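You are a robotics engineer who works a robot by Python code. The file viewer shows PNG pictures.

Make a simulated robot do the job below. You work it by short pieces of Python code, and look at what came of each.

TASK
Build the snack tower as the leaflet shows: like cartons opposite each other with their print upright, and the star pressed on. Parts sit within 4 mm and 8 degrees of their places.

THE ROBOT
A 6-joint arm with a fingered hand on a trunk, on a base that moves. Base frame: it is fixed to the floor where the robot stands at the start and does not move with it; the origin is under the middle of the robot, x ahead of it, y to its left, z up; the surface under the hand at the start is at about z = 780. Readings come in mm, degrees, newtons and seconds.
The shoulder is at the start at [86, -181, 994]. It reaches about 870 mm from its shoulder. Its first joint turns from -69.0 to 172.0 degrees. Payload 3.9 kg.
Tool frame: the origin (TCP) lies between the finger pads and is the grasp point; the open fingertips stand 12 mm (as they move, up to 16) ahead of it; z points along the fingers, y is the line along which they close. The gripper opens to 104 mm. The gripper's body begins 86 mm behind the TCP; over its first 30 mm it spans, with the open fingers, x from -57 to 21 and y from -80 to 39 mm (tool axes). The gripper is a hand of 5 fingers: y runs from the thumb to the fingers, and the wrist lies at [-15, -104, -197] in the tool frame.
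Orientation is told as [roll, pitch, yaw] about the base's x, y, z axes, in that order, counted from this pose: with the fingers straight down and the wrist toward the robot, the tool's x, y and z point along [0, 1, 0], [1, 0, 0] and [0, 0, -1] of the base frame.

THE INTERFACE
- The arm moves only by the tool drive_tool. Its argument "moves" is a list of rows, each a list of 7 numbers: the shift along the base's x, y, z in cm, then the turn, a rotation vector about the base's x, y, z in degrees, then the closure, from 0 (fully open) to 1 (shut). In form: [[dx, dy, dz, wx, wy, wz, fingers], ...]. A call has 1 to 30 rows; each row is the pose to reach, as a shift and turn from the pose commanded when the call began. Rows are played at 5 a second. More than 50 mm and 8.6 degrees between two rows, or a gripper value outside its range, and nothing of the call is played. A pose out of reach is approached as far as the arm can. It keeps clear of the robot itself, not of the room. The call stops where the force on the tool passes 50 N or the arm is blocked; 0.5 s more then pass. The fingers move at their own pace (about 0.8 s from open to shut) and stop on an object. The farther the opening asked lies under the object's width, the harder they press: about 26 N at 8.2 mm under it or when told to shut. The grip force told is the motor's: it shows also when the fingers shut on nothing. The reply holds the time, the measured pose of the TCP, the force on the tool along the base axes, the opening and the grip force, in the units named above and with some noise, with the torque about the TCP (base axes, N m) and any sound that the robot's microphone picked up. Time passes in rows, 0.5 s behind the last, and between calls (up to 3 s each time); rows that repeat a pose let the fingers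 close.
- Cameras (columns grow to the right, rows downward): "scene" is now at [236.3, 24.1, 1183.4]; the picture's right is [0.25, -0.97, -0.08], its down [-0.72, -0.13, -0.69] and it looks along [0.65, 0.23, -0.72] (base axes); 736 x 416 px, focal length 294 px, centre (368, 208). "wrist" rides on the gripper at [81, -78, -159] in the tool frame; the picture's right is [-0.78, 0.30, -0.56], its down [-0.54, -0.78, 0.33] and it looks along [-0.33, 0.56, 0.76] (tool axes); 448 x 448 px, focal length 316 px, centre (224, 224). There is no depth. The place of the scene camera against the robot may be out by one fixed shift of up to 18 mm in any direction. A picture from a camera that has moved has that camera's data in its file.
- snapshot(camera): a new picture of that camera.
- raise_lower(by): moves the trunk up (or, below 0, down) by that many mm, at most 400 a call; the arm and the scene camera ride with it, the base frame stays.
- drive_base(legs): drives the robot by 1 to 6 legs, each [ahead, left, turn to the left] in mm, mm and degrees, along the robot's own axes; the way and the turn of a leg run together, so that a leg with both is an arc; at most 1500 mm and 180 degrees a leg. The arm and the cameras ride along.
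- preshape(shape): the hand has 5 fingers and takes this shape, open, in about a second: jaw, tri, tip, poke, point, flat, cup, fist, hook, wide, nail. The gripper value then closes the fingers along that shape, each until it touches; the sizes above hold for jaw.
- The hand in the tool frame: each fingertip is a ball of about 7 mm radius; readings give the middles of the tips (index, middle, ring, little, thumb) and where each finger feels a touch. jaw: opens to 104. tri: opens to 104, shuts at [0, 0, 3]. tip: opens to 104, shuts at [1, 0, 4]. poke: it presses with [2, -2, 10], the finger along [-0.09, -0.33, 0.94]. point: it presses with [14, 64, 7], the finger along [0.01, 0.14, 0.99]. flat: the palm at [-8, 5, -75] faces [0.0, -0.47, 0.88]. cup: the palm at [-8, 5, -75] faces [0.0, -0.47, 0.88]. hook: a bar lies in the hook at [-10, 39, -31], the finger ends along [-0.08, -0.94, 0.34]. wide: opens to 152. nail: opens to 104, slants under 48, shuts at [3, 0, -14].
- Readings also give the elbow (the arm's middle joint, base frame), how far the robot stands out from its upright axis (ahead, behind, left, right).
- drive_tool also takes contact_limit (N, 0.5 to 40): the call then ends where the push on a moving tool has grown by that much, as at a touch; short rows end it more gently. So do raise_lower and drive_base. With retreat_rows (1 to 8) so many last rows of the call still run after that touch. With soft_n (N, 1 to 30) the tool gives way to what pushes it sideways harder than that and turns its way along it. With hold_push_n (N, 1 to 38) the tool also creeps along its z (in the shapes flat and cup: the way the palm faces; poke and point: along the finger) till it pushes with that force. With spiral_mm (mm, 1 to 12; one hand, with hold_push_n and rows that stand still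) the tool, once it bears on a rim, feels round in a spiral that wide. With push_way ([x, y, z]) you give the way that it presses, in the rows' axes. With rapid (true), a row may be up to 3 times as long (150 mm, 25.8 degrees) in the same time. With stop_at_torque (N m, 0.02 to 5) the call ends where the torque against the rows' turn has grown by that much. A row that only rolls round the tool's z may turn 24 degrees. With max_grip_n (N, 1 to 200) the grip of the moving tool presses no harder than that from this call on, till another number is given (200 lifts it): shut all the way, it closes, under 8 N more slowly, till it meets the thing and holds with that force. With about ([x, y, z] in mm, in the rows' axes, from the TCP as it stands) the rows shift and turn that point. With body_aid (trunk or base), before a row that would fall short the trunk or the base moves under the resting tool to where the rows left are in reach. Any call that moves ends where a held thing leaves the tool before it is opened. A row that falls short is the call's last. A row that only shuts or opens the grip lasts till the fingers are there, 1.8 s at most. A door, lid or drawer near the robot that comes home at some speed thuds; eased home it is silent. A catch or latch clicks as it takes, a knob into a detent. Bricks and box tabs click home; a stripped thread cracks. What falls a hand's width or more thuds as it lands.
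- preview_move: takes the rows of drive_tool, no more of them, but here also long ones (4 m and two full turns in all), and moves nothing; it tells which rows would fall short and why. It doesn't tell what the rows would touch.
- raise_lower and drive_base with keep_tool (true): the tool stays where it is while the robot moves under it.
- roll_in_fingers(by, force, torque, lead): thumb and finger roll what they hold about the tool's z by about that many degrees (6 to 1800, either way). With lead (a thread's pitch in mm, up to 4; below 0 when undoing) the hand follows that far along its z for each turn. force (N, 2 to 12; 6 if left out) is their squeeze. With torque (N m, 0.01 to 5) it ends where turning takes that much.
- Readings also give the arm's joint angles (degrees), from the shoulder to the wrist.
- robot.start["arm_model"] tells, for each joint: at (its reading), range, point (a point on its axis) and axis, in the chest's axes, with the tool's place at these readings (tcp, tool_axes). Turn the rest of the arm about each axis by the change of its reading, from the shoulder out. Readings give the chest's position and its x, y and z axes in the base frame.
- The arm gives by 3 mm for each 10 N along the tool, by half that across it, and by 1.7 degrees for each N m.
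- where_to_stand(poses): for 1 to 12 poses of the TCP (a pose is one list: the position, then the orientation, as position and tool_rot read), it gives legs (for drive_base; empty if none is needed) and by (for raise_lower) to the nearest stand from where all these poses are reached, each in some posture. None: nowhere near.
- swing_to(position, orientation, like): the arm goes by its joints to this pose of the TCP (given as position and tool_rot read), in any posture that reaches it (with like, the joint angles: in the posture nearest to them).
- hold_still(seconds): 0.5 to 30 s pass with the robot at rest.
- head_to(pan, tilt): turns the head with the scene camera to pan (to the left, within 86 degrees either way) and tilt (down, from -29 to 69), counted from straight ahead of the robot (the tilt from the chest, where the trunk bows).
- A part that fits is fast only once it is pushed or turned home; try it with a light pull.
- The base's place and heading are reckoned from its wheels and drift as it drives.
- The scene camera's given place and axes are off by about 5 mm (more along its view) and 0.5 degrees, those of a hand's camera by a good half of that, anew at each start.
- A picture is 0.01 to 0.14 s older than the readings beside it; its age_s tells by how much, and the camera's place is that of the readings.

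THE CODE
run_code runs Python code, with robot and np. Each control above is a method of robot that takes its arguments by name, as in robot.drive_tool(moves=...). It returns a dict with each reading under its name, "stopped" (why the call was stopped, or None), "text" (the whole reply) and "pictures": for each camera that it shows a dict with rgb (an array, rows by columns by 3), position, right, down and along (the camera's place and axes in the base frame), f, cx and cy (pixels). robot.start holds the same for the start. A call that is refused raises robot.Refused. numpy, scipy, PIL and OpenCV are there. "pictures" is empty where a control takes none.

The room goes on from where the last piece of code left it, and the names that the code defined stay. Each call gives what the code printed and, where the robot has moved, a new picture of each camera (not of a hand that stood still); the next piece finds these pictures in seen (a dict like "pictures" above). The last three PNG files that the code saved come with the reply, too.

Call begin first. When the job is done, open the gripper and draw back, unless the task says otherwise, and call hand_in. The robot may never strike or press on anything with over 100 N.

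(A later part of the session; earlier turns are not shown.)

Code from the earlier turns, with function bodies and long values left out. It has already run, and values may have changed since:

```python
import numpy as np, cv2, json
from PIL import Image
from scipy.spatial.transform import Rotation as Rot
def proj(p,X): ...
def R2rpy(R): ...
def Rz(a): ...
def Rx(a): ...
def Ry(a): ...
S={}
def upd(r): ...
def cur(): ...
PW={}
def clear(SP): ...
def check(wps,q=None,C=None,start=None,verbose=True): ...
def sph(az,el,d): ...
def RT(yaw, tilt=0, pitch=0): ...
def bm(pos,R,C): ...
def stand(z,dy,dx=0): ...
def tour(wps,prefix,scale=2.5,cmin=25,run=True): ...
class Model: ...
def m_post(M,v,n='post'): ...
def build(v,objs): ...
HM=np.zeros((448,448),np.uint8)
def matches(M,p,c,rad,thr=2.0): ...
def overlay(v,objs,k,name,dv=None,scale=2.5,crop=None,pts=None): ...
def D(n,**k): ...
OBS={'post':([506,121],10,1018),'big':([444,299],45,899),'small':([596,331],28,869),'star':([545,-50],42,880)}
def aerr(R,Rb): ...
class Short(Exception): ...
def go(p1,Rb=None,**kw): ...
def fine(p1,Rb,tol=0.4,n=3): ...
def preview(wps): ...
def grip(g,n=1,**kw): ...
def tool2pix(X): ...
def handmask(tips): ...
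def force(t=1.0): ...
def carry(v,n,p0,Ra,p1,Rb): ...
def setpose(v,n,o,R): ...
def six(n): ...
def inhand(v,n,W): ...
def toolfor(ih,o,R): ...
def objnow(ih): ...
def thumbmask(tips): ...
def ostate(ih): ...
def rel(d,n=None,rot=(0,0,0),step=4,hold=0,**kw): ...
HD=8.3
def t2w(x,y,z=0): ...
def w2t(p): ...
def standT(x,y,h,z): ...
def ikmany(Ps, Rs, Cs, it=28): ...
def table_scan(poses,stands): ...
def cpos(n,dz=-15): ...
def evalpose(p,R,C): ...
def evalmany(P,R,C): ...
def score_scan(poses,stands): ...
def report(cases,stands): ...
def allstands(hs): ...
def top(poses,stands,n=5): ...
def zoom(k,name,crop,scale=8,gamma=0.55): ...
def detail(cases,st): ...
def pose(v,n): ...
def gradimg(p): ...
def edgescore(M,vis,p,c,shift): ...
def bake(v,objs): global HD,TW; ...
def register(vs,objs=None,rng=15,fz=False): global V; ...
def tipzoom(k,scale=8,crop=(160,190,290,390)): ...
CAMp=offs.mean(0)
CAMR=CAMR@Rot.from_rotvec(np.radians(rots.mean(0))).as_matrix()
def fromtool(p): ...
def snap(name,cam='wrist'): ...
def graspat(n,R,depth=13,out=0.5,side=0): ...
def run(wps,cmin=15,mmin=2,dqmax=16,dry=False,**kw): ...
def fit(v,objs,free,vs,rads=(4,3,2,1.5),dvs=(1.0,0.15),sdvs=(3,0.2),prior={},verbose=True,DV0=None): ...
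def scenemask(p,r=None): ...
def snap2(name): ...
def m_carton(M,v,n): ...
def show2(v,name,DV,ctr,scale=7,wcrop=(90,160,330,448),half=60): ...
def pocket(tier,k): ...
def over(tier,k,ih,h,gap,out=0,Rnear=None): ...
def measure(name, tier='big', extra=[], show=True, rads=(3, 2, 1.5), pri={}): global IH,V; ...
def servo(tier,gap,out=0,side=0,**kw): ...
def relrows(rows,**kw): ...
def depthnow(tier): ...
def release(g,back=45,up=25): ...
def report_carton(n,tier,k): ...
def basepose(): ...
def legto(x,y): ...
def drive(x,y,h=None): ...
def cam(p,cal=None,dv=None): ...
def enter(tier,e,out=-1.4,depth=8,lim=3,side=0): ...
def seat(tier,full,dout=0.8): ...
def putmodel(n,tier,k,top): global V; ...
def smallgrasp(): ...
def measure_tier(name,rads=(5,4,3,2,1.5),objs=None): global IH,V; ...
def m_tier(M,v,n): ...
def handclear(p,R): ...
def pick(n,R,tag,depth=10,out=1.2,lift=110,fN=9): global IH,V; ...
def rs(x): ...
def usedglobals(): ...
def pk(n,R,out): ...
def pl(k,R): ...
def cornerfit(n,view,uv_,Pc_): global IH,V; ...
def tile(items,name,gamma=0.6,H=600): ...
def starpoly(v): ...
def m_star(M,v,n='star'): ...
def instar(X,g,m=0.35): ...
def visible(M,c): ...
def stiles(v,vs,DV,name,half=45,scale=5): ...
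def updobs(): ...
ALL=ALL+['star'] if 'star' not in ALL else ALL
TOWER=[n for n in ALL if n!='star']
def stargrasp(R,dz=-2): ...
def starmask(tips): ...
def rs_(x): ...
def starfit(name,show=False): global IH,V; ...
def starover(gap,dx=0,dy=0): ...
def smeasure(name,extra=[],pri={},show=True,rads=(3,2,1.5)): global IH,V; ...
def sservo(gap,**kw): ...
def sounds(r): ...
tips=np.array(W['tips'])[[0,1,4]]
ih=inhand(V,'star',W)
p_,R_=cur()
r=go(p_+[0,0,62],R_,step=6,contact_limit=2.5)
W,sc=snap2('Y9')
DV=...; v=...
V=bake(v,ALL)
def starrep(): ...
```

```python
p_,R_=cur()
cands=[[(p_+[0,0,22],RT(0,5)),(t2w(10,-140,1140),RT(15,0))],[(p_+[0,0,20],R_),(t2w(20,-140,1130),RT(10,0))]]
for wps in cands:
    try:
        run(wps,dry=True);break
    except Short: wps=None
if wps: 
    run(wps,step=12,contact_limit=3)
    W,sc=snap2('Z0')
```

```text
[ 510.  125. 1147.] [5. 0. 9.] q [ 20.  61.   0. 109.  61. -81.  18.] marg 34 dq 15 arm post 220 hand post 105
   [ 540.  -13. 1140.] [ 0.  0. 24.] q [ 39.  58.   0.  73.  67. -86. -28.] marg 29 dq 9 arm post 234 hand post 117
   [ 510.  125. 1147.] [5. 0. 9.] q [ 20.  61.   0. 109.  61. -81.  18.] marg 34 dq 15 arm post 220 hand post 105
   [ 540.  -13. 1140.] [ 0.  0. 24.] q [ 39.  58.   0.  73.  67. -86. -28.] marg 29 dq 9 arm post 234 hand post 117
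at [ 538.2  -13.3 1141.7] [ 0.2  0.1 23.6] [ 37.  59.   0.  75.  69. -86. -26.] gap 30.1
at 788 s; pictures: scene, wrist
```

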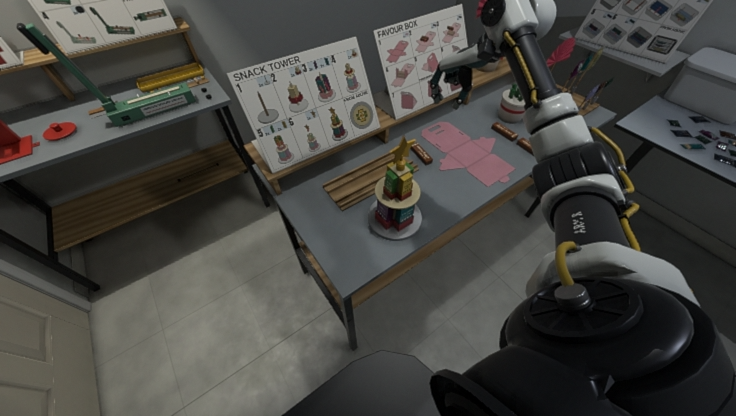

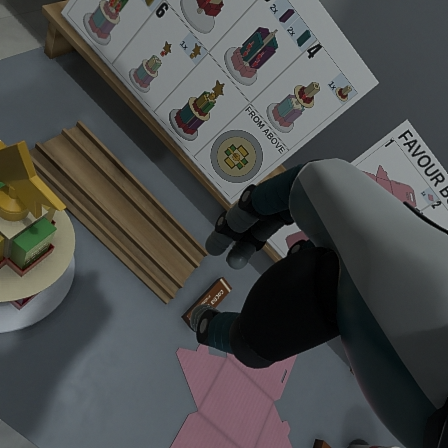

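```python
def updobs():
    OBS['post']=([V['post.x'],V['post.y']],42,1110);OBS['big']=([V['big.x'],V['big.y']],85,918);OBS['small']=([V['small.x'],V['small.y']],42,1002)
updobs()
rng_=np.random.default_rng(1);tg=t2w(0,0,950);cand=[]
for i in range(6000):
    p=t2w(rng_.uniform(-120,120),rng_.uniform(-330,-150),rng_.uniform(930,1150));R=Rz(HD)@Ry(rng_.uniform(-30,10))@Rz(-HD)@RT(rng_.uniform(10,90),rng_.uniform(0,50))
    cp=p+R@CAMp;Rc=R@CAMR;d=Rc.T@(tg-cp)
    if d[2]<250: continue
    pts=np.array([(Rc.T@(t2w(0,0,z)-cp)) for z in(790,950,1108)]);uv=224+316*pts[:,:2]/pts[:,2:]
    if uv.min()<35 or uv.max()>413 or any(HM[int(u[1]),int(u[0])] for u in uv): continue
    el=np.degrees(np.arcsin((cp[2]-950)/np.linalg.norm(d)));cand.append((el,np.linalg.norm(d),p,R))
cand.sort(key=lambda x:x[0]);print(len(cand));ok=[]
for el,dd,p,R in cand[:160]:
    res_=check([(p,R)],verbose=False)
    if res_ and res_[0][1]>12 and res_[0][2]<12 and min(res_[0][3:])>60:
        ok.append((p,R));print(round(el),round(dd),w2t(p).round(),R2rpy(R).round(),np.round(res_[0][1:]))
        if len(ok)>5: break
```

```text
1179
29 366 [-120. -151.  992.] [  5. -16.  58.] [ 19.  11. 168.  75.]
34 328 [ -33. -158. 1031.] [-17. -15.  69.] [ 28.  10. 159.  69.]
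35 395 [-105. -155. 1054.] [-16.  -5.  84.] [ 24.   8. 175.  70.]
36 390 [ -88. -163. 1065.] [-17. -10.  76.] [ 28.   8. 176.  77.]
at 788 s; pictures: none, as the robot has not moved
```

```python
run([ok[0]],cmin=50,step=15)
W,sc=snap2('Z1');DV=register(['Z1'],rng=4)
names=['t1','t2','p1','p2','y1','y2','g1','g2']
fr=[n+'.z' for n in ['t1','p1','y1','y2','g1','g2']]+['star.z','star.a','star.x','star.y','small.z']
v,_,DV=fit(V,ALL,fr,['Z1','Z1s','Y9','Z0'],rads=(3,2,1.5),dvs=(1,0.1),prior={k:3 for k in fr})
Vs=V;V=v
for n,t_,k in [('t1','big',2),('t2','big',0),('p2','big',1),('p1','big',3),('y1','small',2),('y2','small',0),('g1','small',1),('g2','small',3)]: report_carton(n,t_,k)
starrep()
u=proj(cam(W),t2w(0,0,950))[0].astype(int);cr=(max(0,u[0]-150),max(0,u[1]-170),min(448,u[0]+150),min(448,u[1]+170))
overlay(V,ALL,'Z1','w.png',DV['Z1'],scale=3.5,crop=cr);zoom('Z1','z.png',cr,scale=4,gamma=0.6)
```

```text
[413. -43. 992.] [  5. -16.  58.] q [ 29.  62.   0.  38. 104. -96. -91.] marg 19 dq 11 arm post 168 hand post 75
at [413.2 -42.2 991. ] [  4.7 -16.6  58. ] [ 24.  64.   0.  42. 108. -94. -89.] gap 30.1
coarse (np.float64(3192.6389590828894), np.float64(-2.5), np.float64(-4.0))
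Z1 425 held pts 0 med|e| 0.32 [0.82, -0.86, -0.87, 0.05, 0.04, 0.02]
W.x 0.1(0.9), W.y -1.8(0.9), W.a 0.1(0.2)
Z1 441 held pts 0 med|e| 0.27 [0.94, -0.71, -0.66, 0.06, 0.01, 0.09]
Z1s 433 held pts 0 med|e| 0.26 [1.92, 0.52, 1.58, -0.0, 0.0, 0.1]
Y9 353 held pts 0 med|e| 0.23 [1.35, 0.73, 0.16, -0.01, 0.05, -0.04]
Z0 204 held pts 0 med|e| 0.27 [-0.09, 0.02, 0.73, 0.0, -0.06, 0.08]
t1.z 907.8(1.2), p1.z 906.4(0.9), y1.z 997.6(0.4), y2.z 1000.0(0.4), g1.z 998.0(0.4), g2.z 997.8(0.4), star.z 1004.3(0.3), star.a 7.8(0.2), star.x 509.1(0.1), star.y 121.8(0.1), small.z 915.2(0.3)
t1 top (out,side,up from rim) [-0.3  0.1 72.6] yaw,rx,ry [0. 0. 0.]
t2 top (out,side,up from rim) [-0.5 -0.3 73.4] yaw,rx,ry [-0.  0.  0.]
p2 top (out,side,up from rim) [ 0.6  0.3 73.3] yaw,rx,ry [ 0.1 -0.3  0.2]
p1 top (out,side,up from rim) [-0.9  0.1 71.2] yaw,rx,ry [-0.  0.  0.]
y1 top (out,side,up from rim) [-0.9 -0.5 55.6] yaw,rx,ry [-1.1  0.   0. ]
y2 top (out,side,up from rim) [ 0.3 -0.6 58. ] yaw,rx,ry [ 0.1  0.  -0. ]
g1 top (out,side,up from rim) [-0.2 -0.1 56. ] yaw,rx,ry [ 0.3 -0.2 -0.2]
g2 top (out,side,up from rim) [ 0.5  0.8 55.8] yaw,rx,ry [-0.9 -0.3 -0. ]
socket vs peg top [ -0.1  -0.1 -14. ] over core top 1.3 yaw,rx,ry [-1. -0.  0.]
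at 793 s; pictures: scene, wrist, w.png, z.png
```

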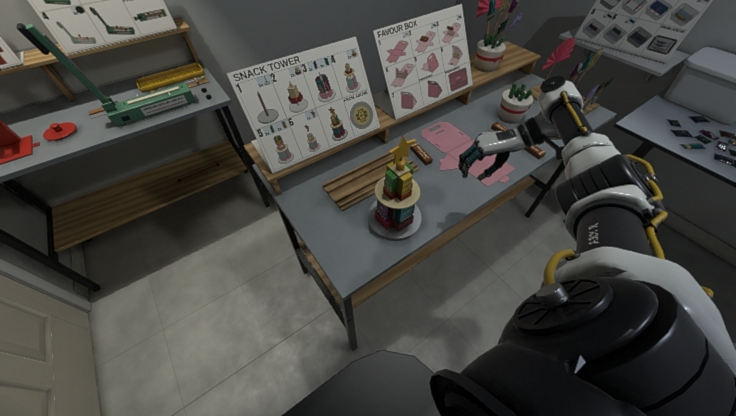

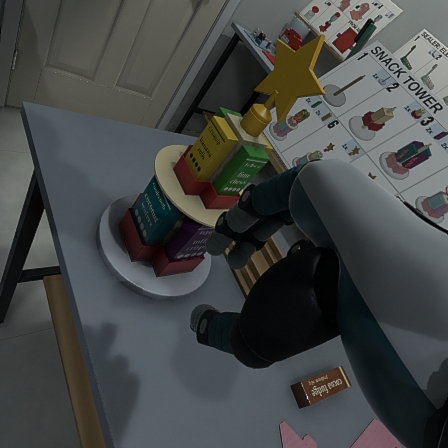

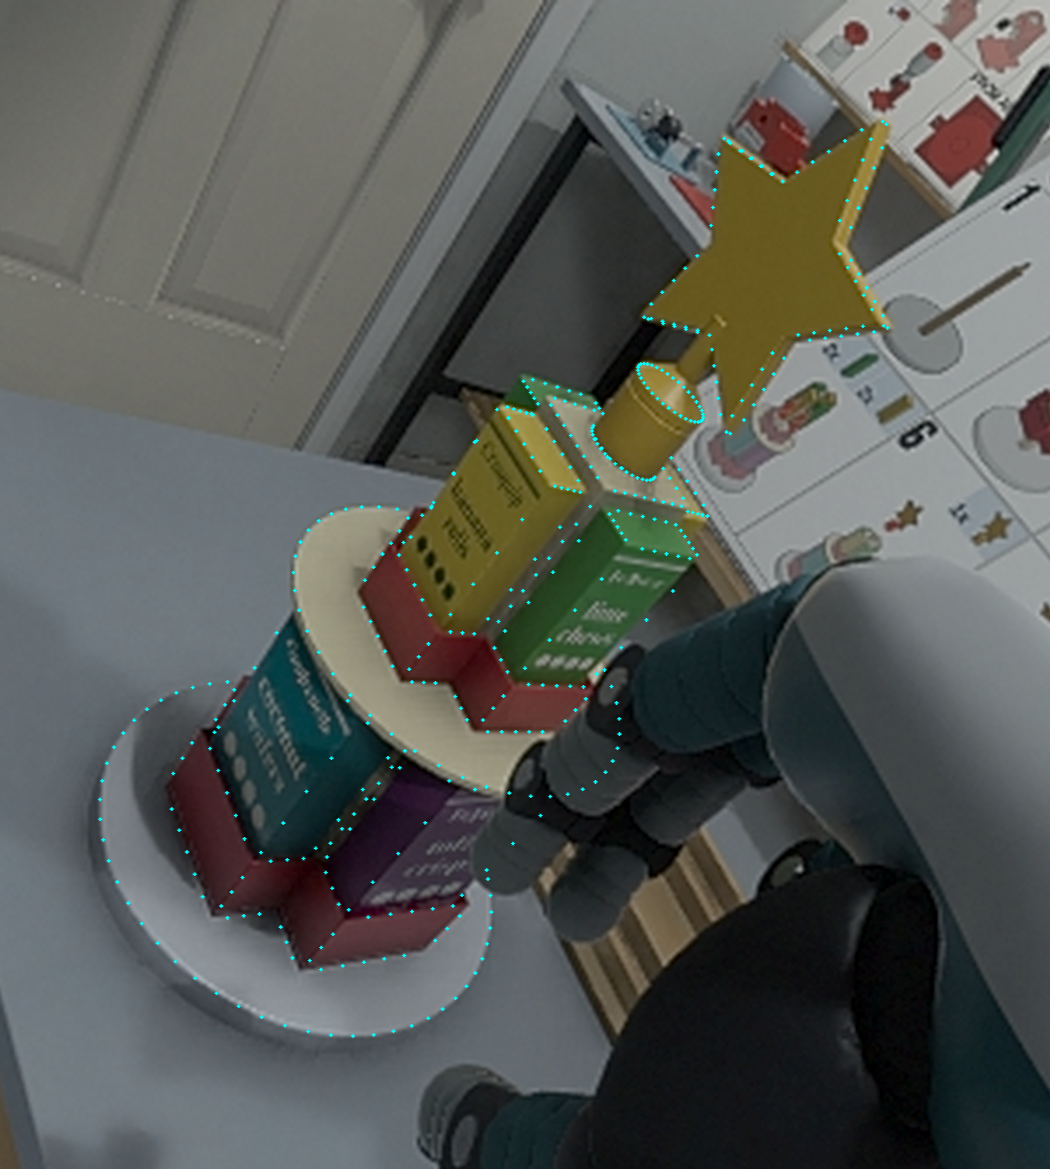

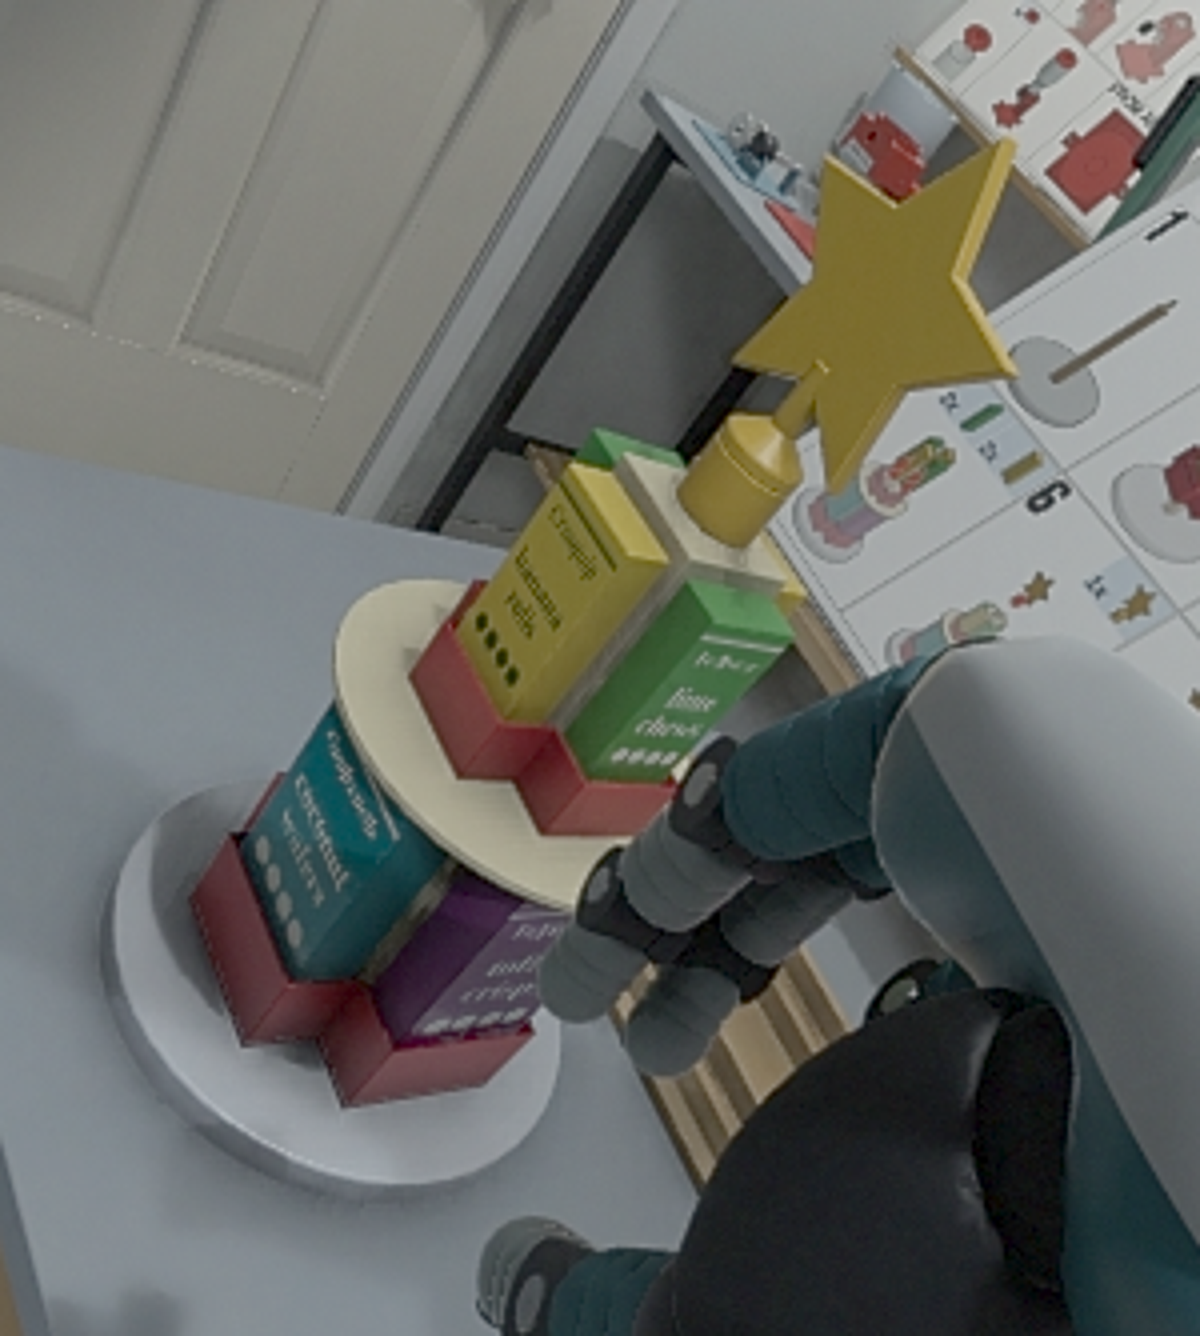

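```python
objs=['big','small','post','t1','t2','p1','p2','y1','y2','g2']
v=setpose(V,'y2',pocket('small',0)[0]+[0,0,55.8],pocket('small',0)[1])
v,_,DV=fit(v,objs,six('y2'),['V2','T9','V5','U2b'],rads=(5,4,3,2,1.5),dvs=(3,0.2),prior={'y2.z':3,'y2.rx':1.5,'y2.ry':1.5})
Vs=V;V=v;report_carton('y2','small',0);V=Vs
v2,_,DV2=fit(setpose(V,'y2',*pose(v,'y2')),ALL,['y2.x','y2.y','y2.z'],['Z1','Y9','Y7'],rads=(3,2,1.5),dvs=(1,0.1),prior={'y2.z':3})
Vs=V;V=v2;report_carton('y2','small',0);V=Vs
overlay(v,objs,'V2','w.png',DV['V2'],scale=6,crop=(0,0,200,150))
run([(t2w(-40,-200,1080),RT(25,5))],cmin=50,step=15)
r=upd(robot.drive_base(legs=[[-150,0,0]]));print(r['stopped'],basepose())
r=grip(0.0,4)
print(w2t(cur()[0]))
W,sc=snap2('Z2');u=proj(cam(sc),t2w(0,0,940))[0].astype(int);zoom('Z2s','z.png',(u[0]-100,u[1]-75,u[0]+130,u[1]+65),scale=5,gamma=0.7)
```

```text
V2 146 held pts 0 med|e| 0.29 [2.03, -1.91, 1.19, 0.09, -0.07, -0.23]
T9 248 held pts 0 med|e| 0.23 [-0.18, 0.23, -0.71, 0.07, 0.02, -0.03]
V5 248 held pts 0 med|e| 0.24 [0.46, 2.72, -0.69, 0.11, -0.01, -0.18]
U2b 268 held pts 0 med|e| 0.20 [-1.31, -1.0, 0.42, 0.14, -0.09, -0.14]
y2.x 535.6(0.1), y2.y 126.3(0.1), y2.z 998.0(0.2), y2.a 9.2(0.7), y2.rx 0.3(0.4), y2.ry -0.0(0.4)
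y2 top (out,side,up from rim) [ 0.1 -0.4 56. ] yaw,rx,ry [ 0.4  0.3 -0. ]
Z1 443 held pts 0 med|e| 0.27 [0.92, -0.63, -0.75, 0.07, 0.02, 0.09]
Y9 350 held pts 0 med|e| 0.23 [1.33, 0.73, 0.16, -0.01, 0.05, -0.04]
Y7 339 held pts 0 med|e| 0.26 [0.4, 0.45, 0.05, 0.02, 0.03, 0.02]
y2.x 539.2(0.9), y2.y 125.1(0.3), y2.z 998.7(0.4)
y2 top (out,side,up from rim) [ 3.5 -2.1 56.7] yaw,rx,ry [ 0.4  0.3 -0. ]
   [ 500.  -82. 1080.] [ 5.  0. 34.] q [ 54.  56.   0.  38.  66. -92. -61.] marg 23 dq 11 arm post 199 hand post 106
at [ 500.7  -82.6 1081.2] [ 5.   0.2 34.1] [ 52.  57.   0.  40.  67. -92. -60.] gap 30.1
None (array([-624. ,  446.5]), np.float64(-0.2889910998137868))
grip None gap 97.6 gf 0.0 F [-1.2, -0.3, -0.3] tips [[8.9, 53.7, 3.7], [-9.3, 59.1, 4.2], [-25.1, -7.1, -56.3], [-36.4, -7.6, -62.0], [0.5, -59.4, 2.1]] []
[-189.4 -199.1 1079.3]
at 800 s; pictures: scene, wrist, w.png, z.png
```

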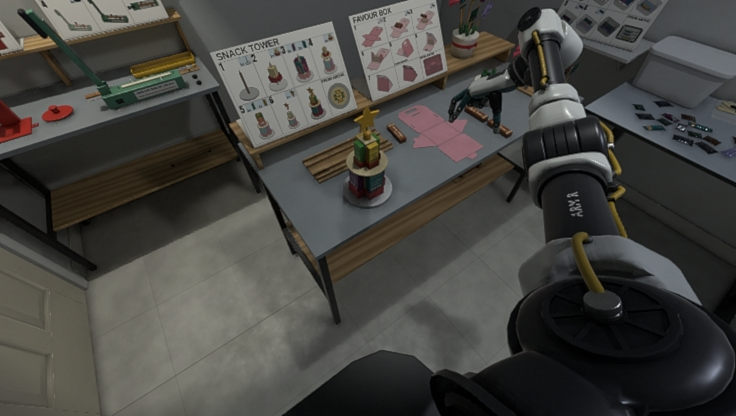

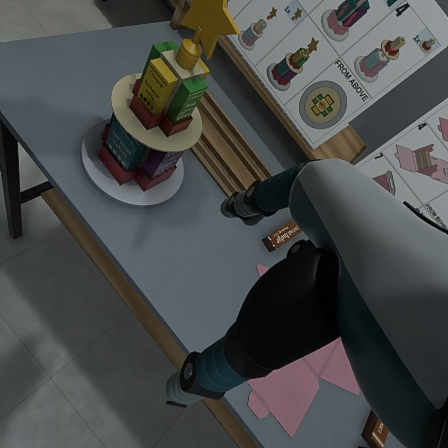

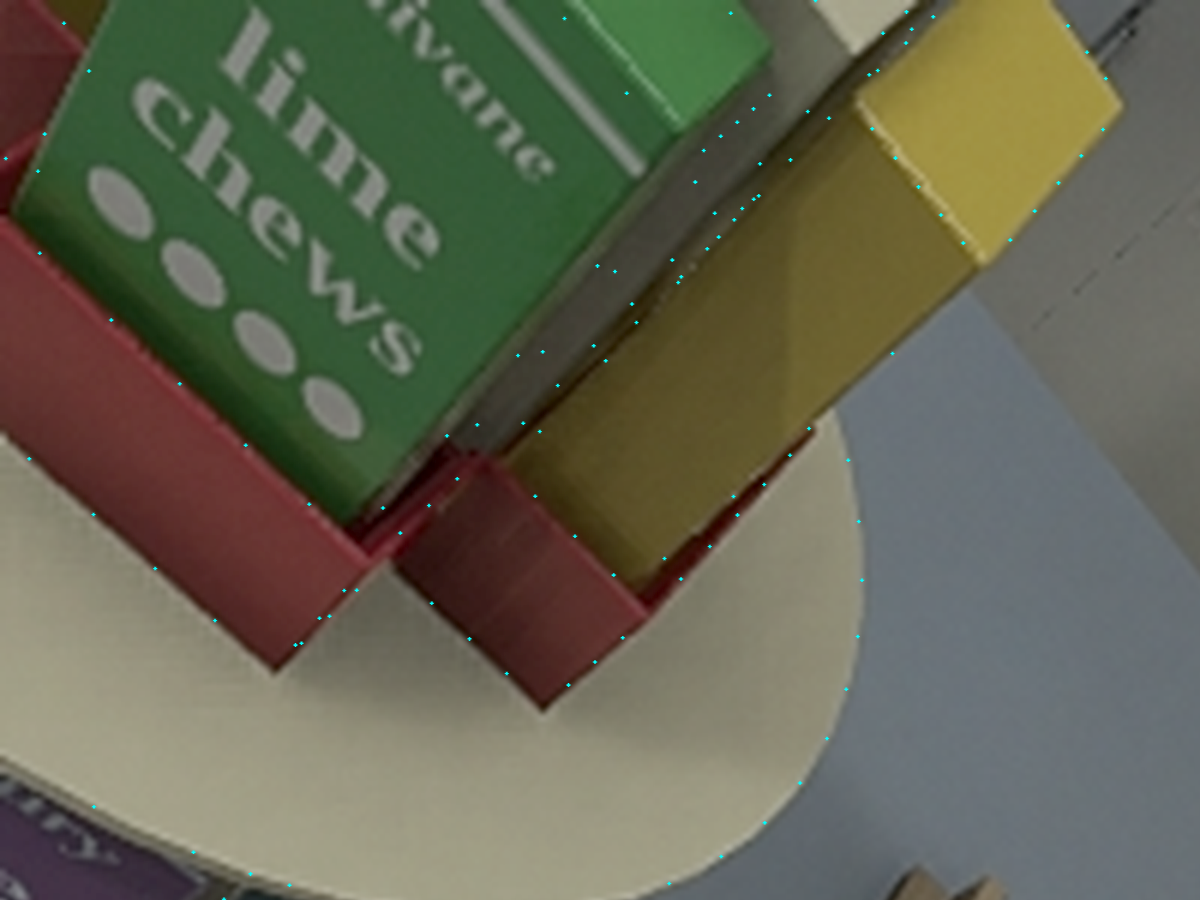

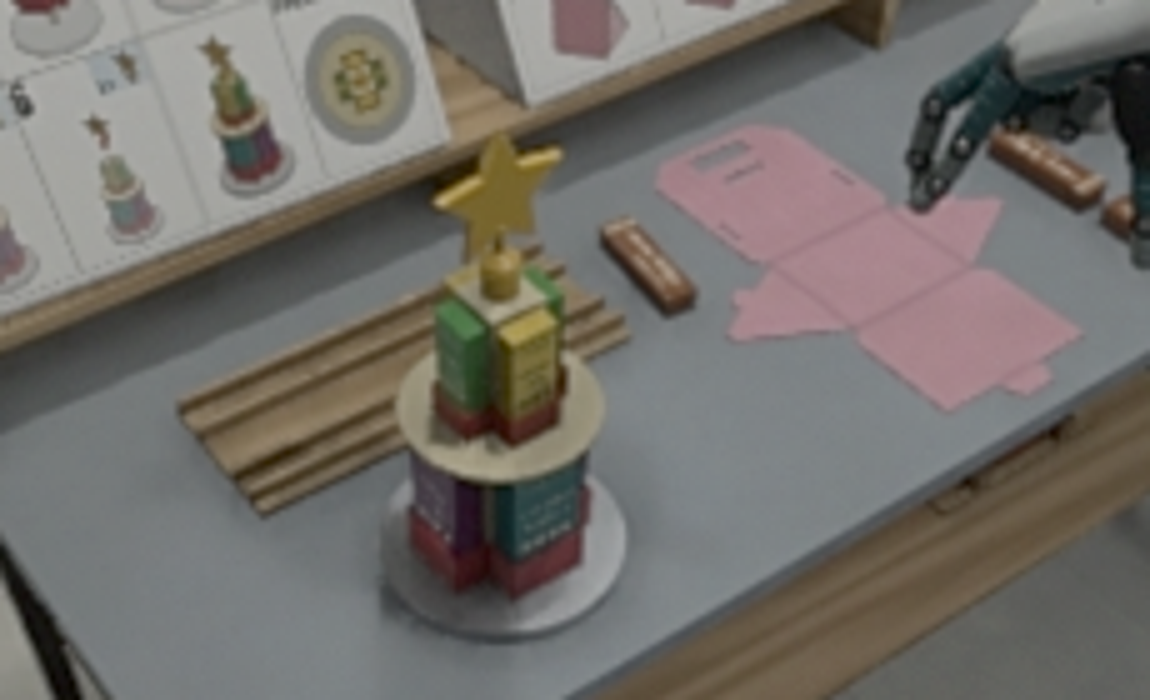

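```python
v0=setpose(V,'y2',pocket('small',0)[0]+[0,0,55.8],pocket('small',0)[1])
v,_,DV=fit(v0,TOWER,['y2.x','y2.y','y2.z'],['X0','X1','Y0','Y1'],rads=(4,3,2,1.5),dvs=(3,0.2),prior={'y2.z':1.5})
Vs=V;V=v;report_carton('y2','small',0);V=Vs
v3,_,DV3=fit(v0,ALL,['W.x'][:0]+['star.z'],['Z0','Z1','Z2','Y9'],rads=(5,4,3,2,1.5),dvs=(3,0.2))
ims=[]
for k,vv,dv,ob in [('Y1',v,DV,TOWER),('Z0',v3,DV3,ALL),('Z1',v3,DV3,ALL),('Y9',v3,DV3,ALL)]:
    u=np.clip(proj(cam(PW[k],None,dv[k]),pose(v0,'y2')[0])[0].astype(int),35,413)
    a=overlay(vv,ob,k,None,dv[k],scale=6,crop=(u[0]-35,u[1]-35,u[0]+35,u[1]+35));b=overlay(vv,[],k,None,dv[k],scale=6,crop=(u[0]-35,u[1]-35,u[0]+35,u[1]+35))
    ims.append(np.vstack([a,b]))
Image.fromarray(np.hstack(ims)).save('a.png')
```

```text
X0 281 held pts 0 med|e| 0.21 [1.47, 1.39, -0.23, 0.03, 0.03, -0.07]
X1 194 held pts 0 med|e| 0.21 [-2.08, -1.39, 0.3, -0.0, 0.14, -0.19]
Y0 253 held pts 0 med|e| 0.23 [0.13, 1.13, -0.55, 0.17, 0.01, 0.02]
Y1 253 held pts 0 med|e| 0.20 [0.43, 0.65, -0.59, 0.15, 0.0, -0.0]
y2.x 535.8(0.3), y2.y 126.5(0.1), y2.z 997.6(0.6)
y2 top (out,side,up from rim) [ 0.3 -0.2 55.6] yaw,rx,ry [-0.  0.  0.]
Z0 200 held pts 0 med|e| 0.26 [-0.18, 0.07, 1.02, -0.01, -0.08, 0.1]
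Z1 441 held pts 0 med|e| 0.27 [1.01, -0.61, -0.64, 0.08, 0.0, 0.09]
Z2 430 held pts 0 med|e| 0.22 [0.99, -1.67, -0.06, -0.08, -0.08, -0.06]
Y9 353 held pts 0 med|e| 0.24 [1.43, 0.88, 0.12, 0.03, 0.01, -0.09]
star.z 1004.2(0.1)
at 800 s; pictures: a.png
```

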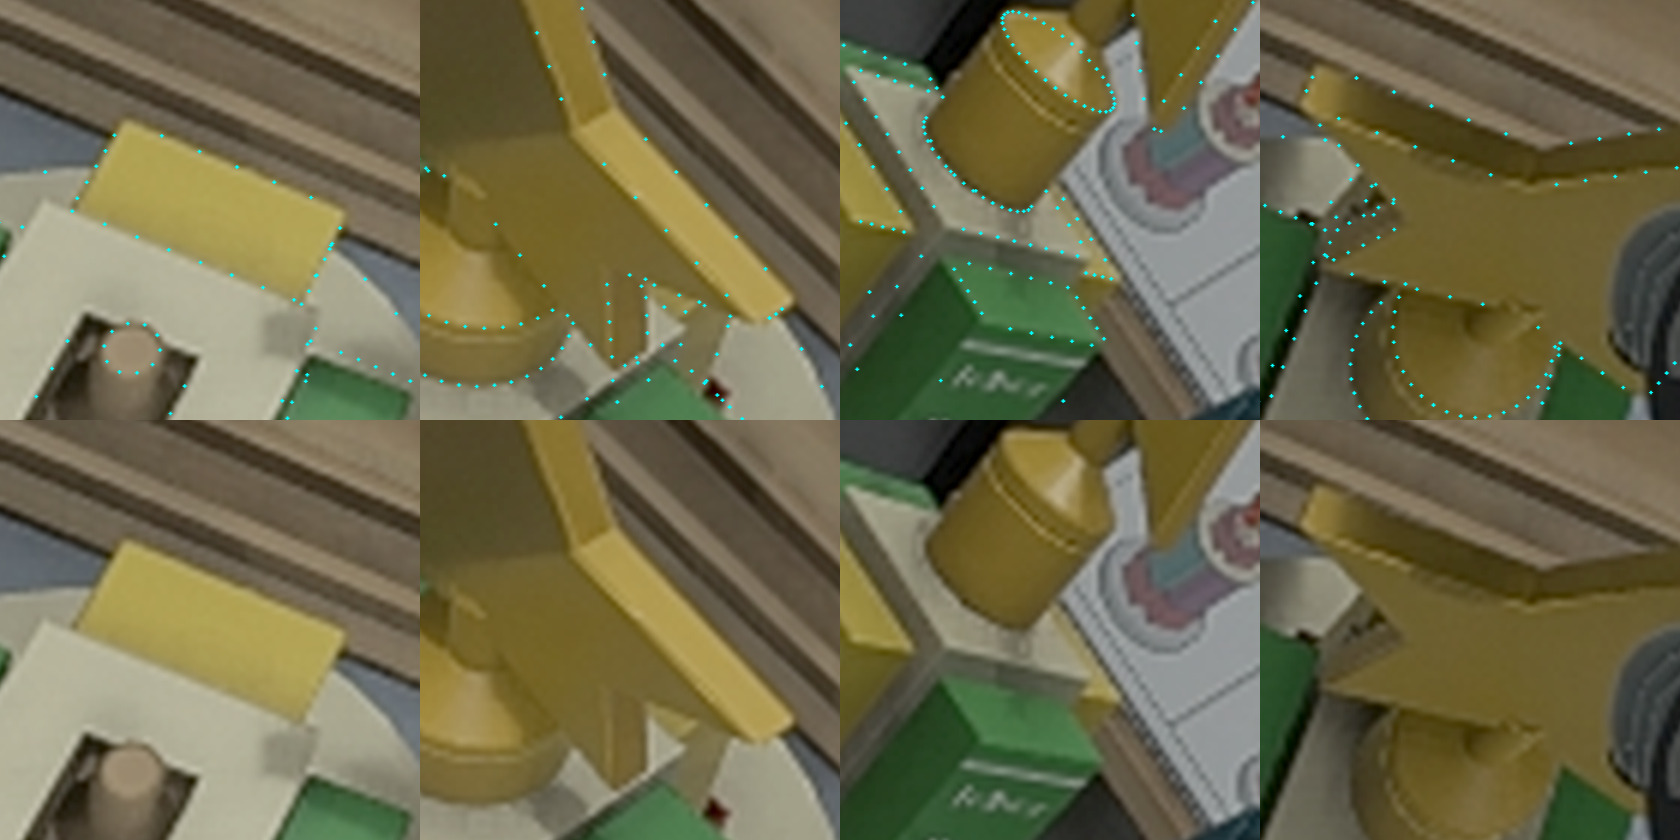

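Request:
hand_in()

```text
Handed in.
```

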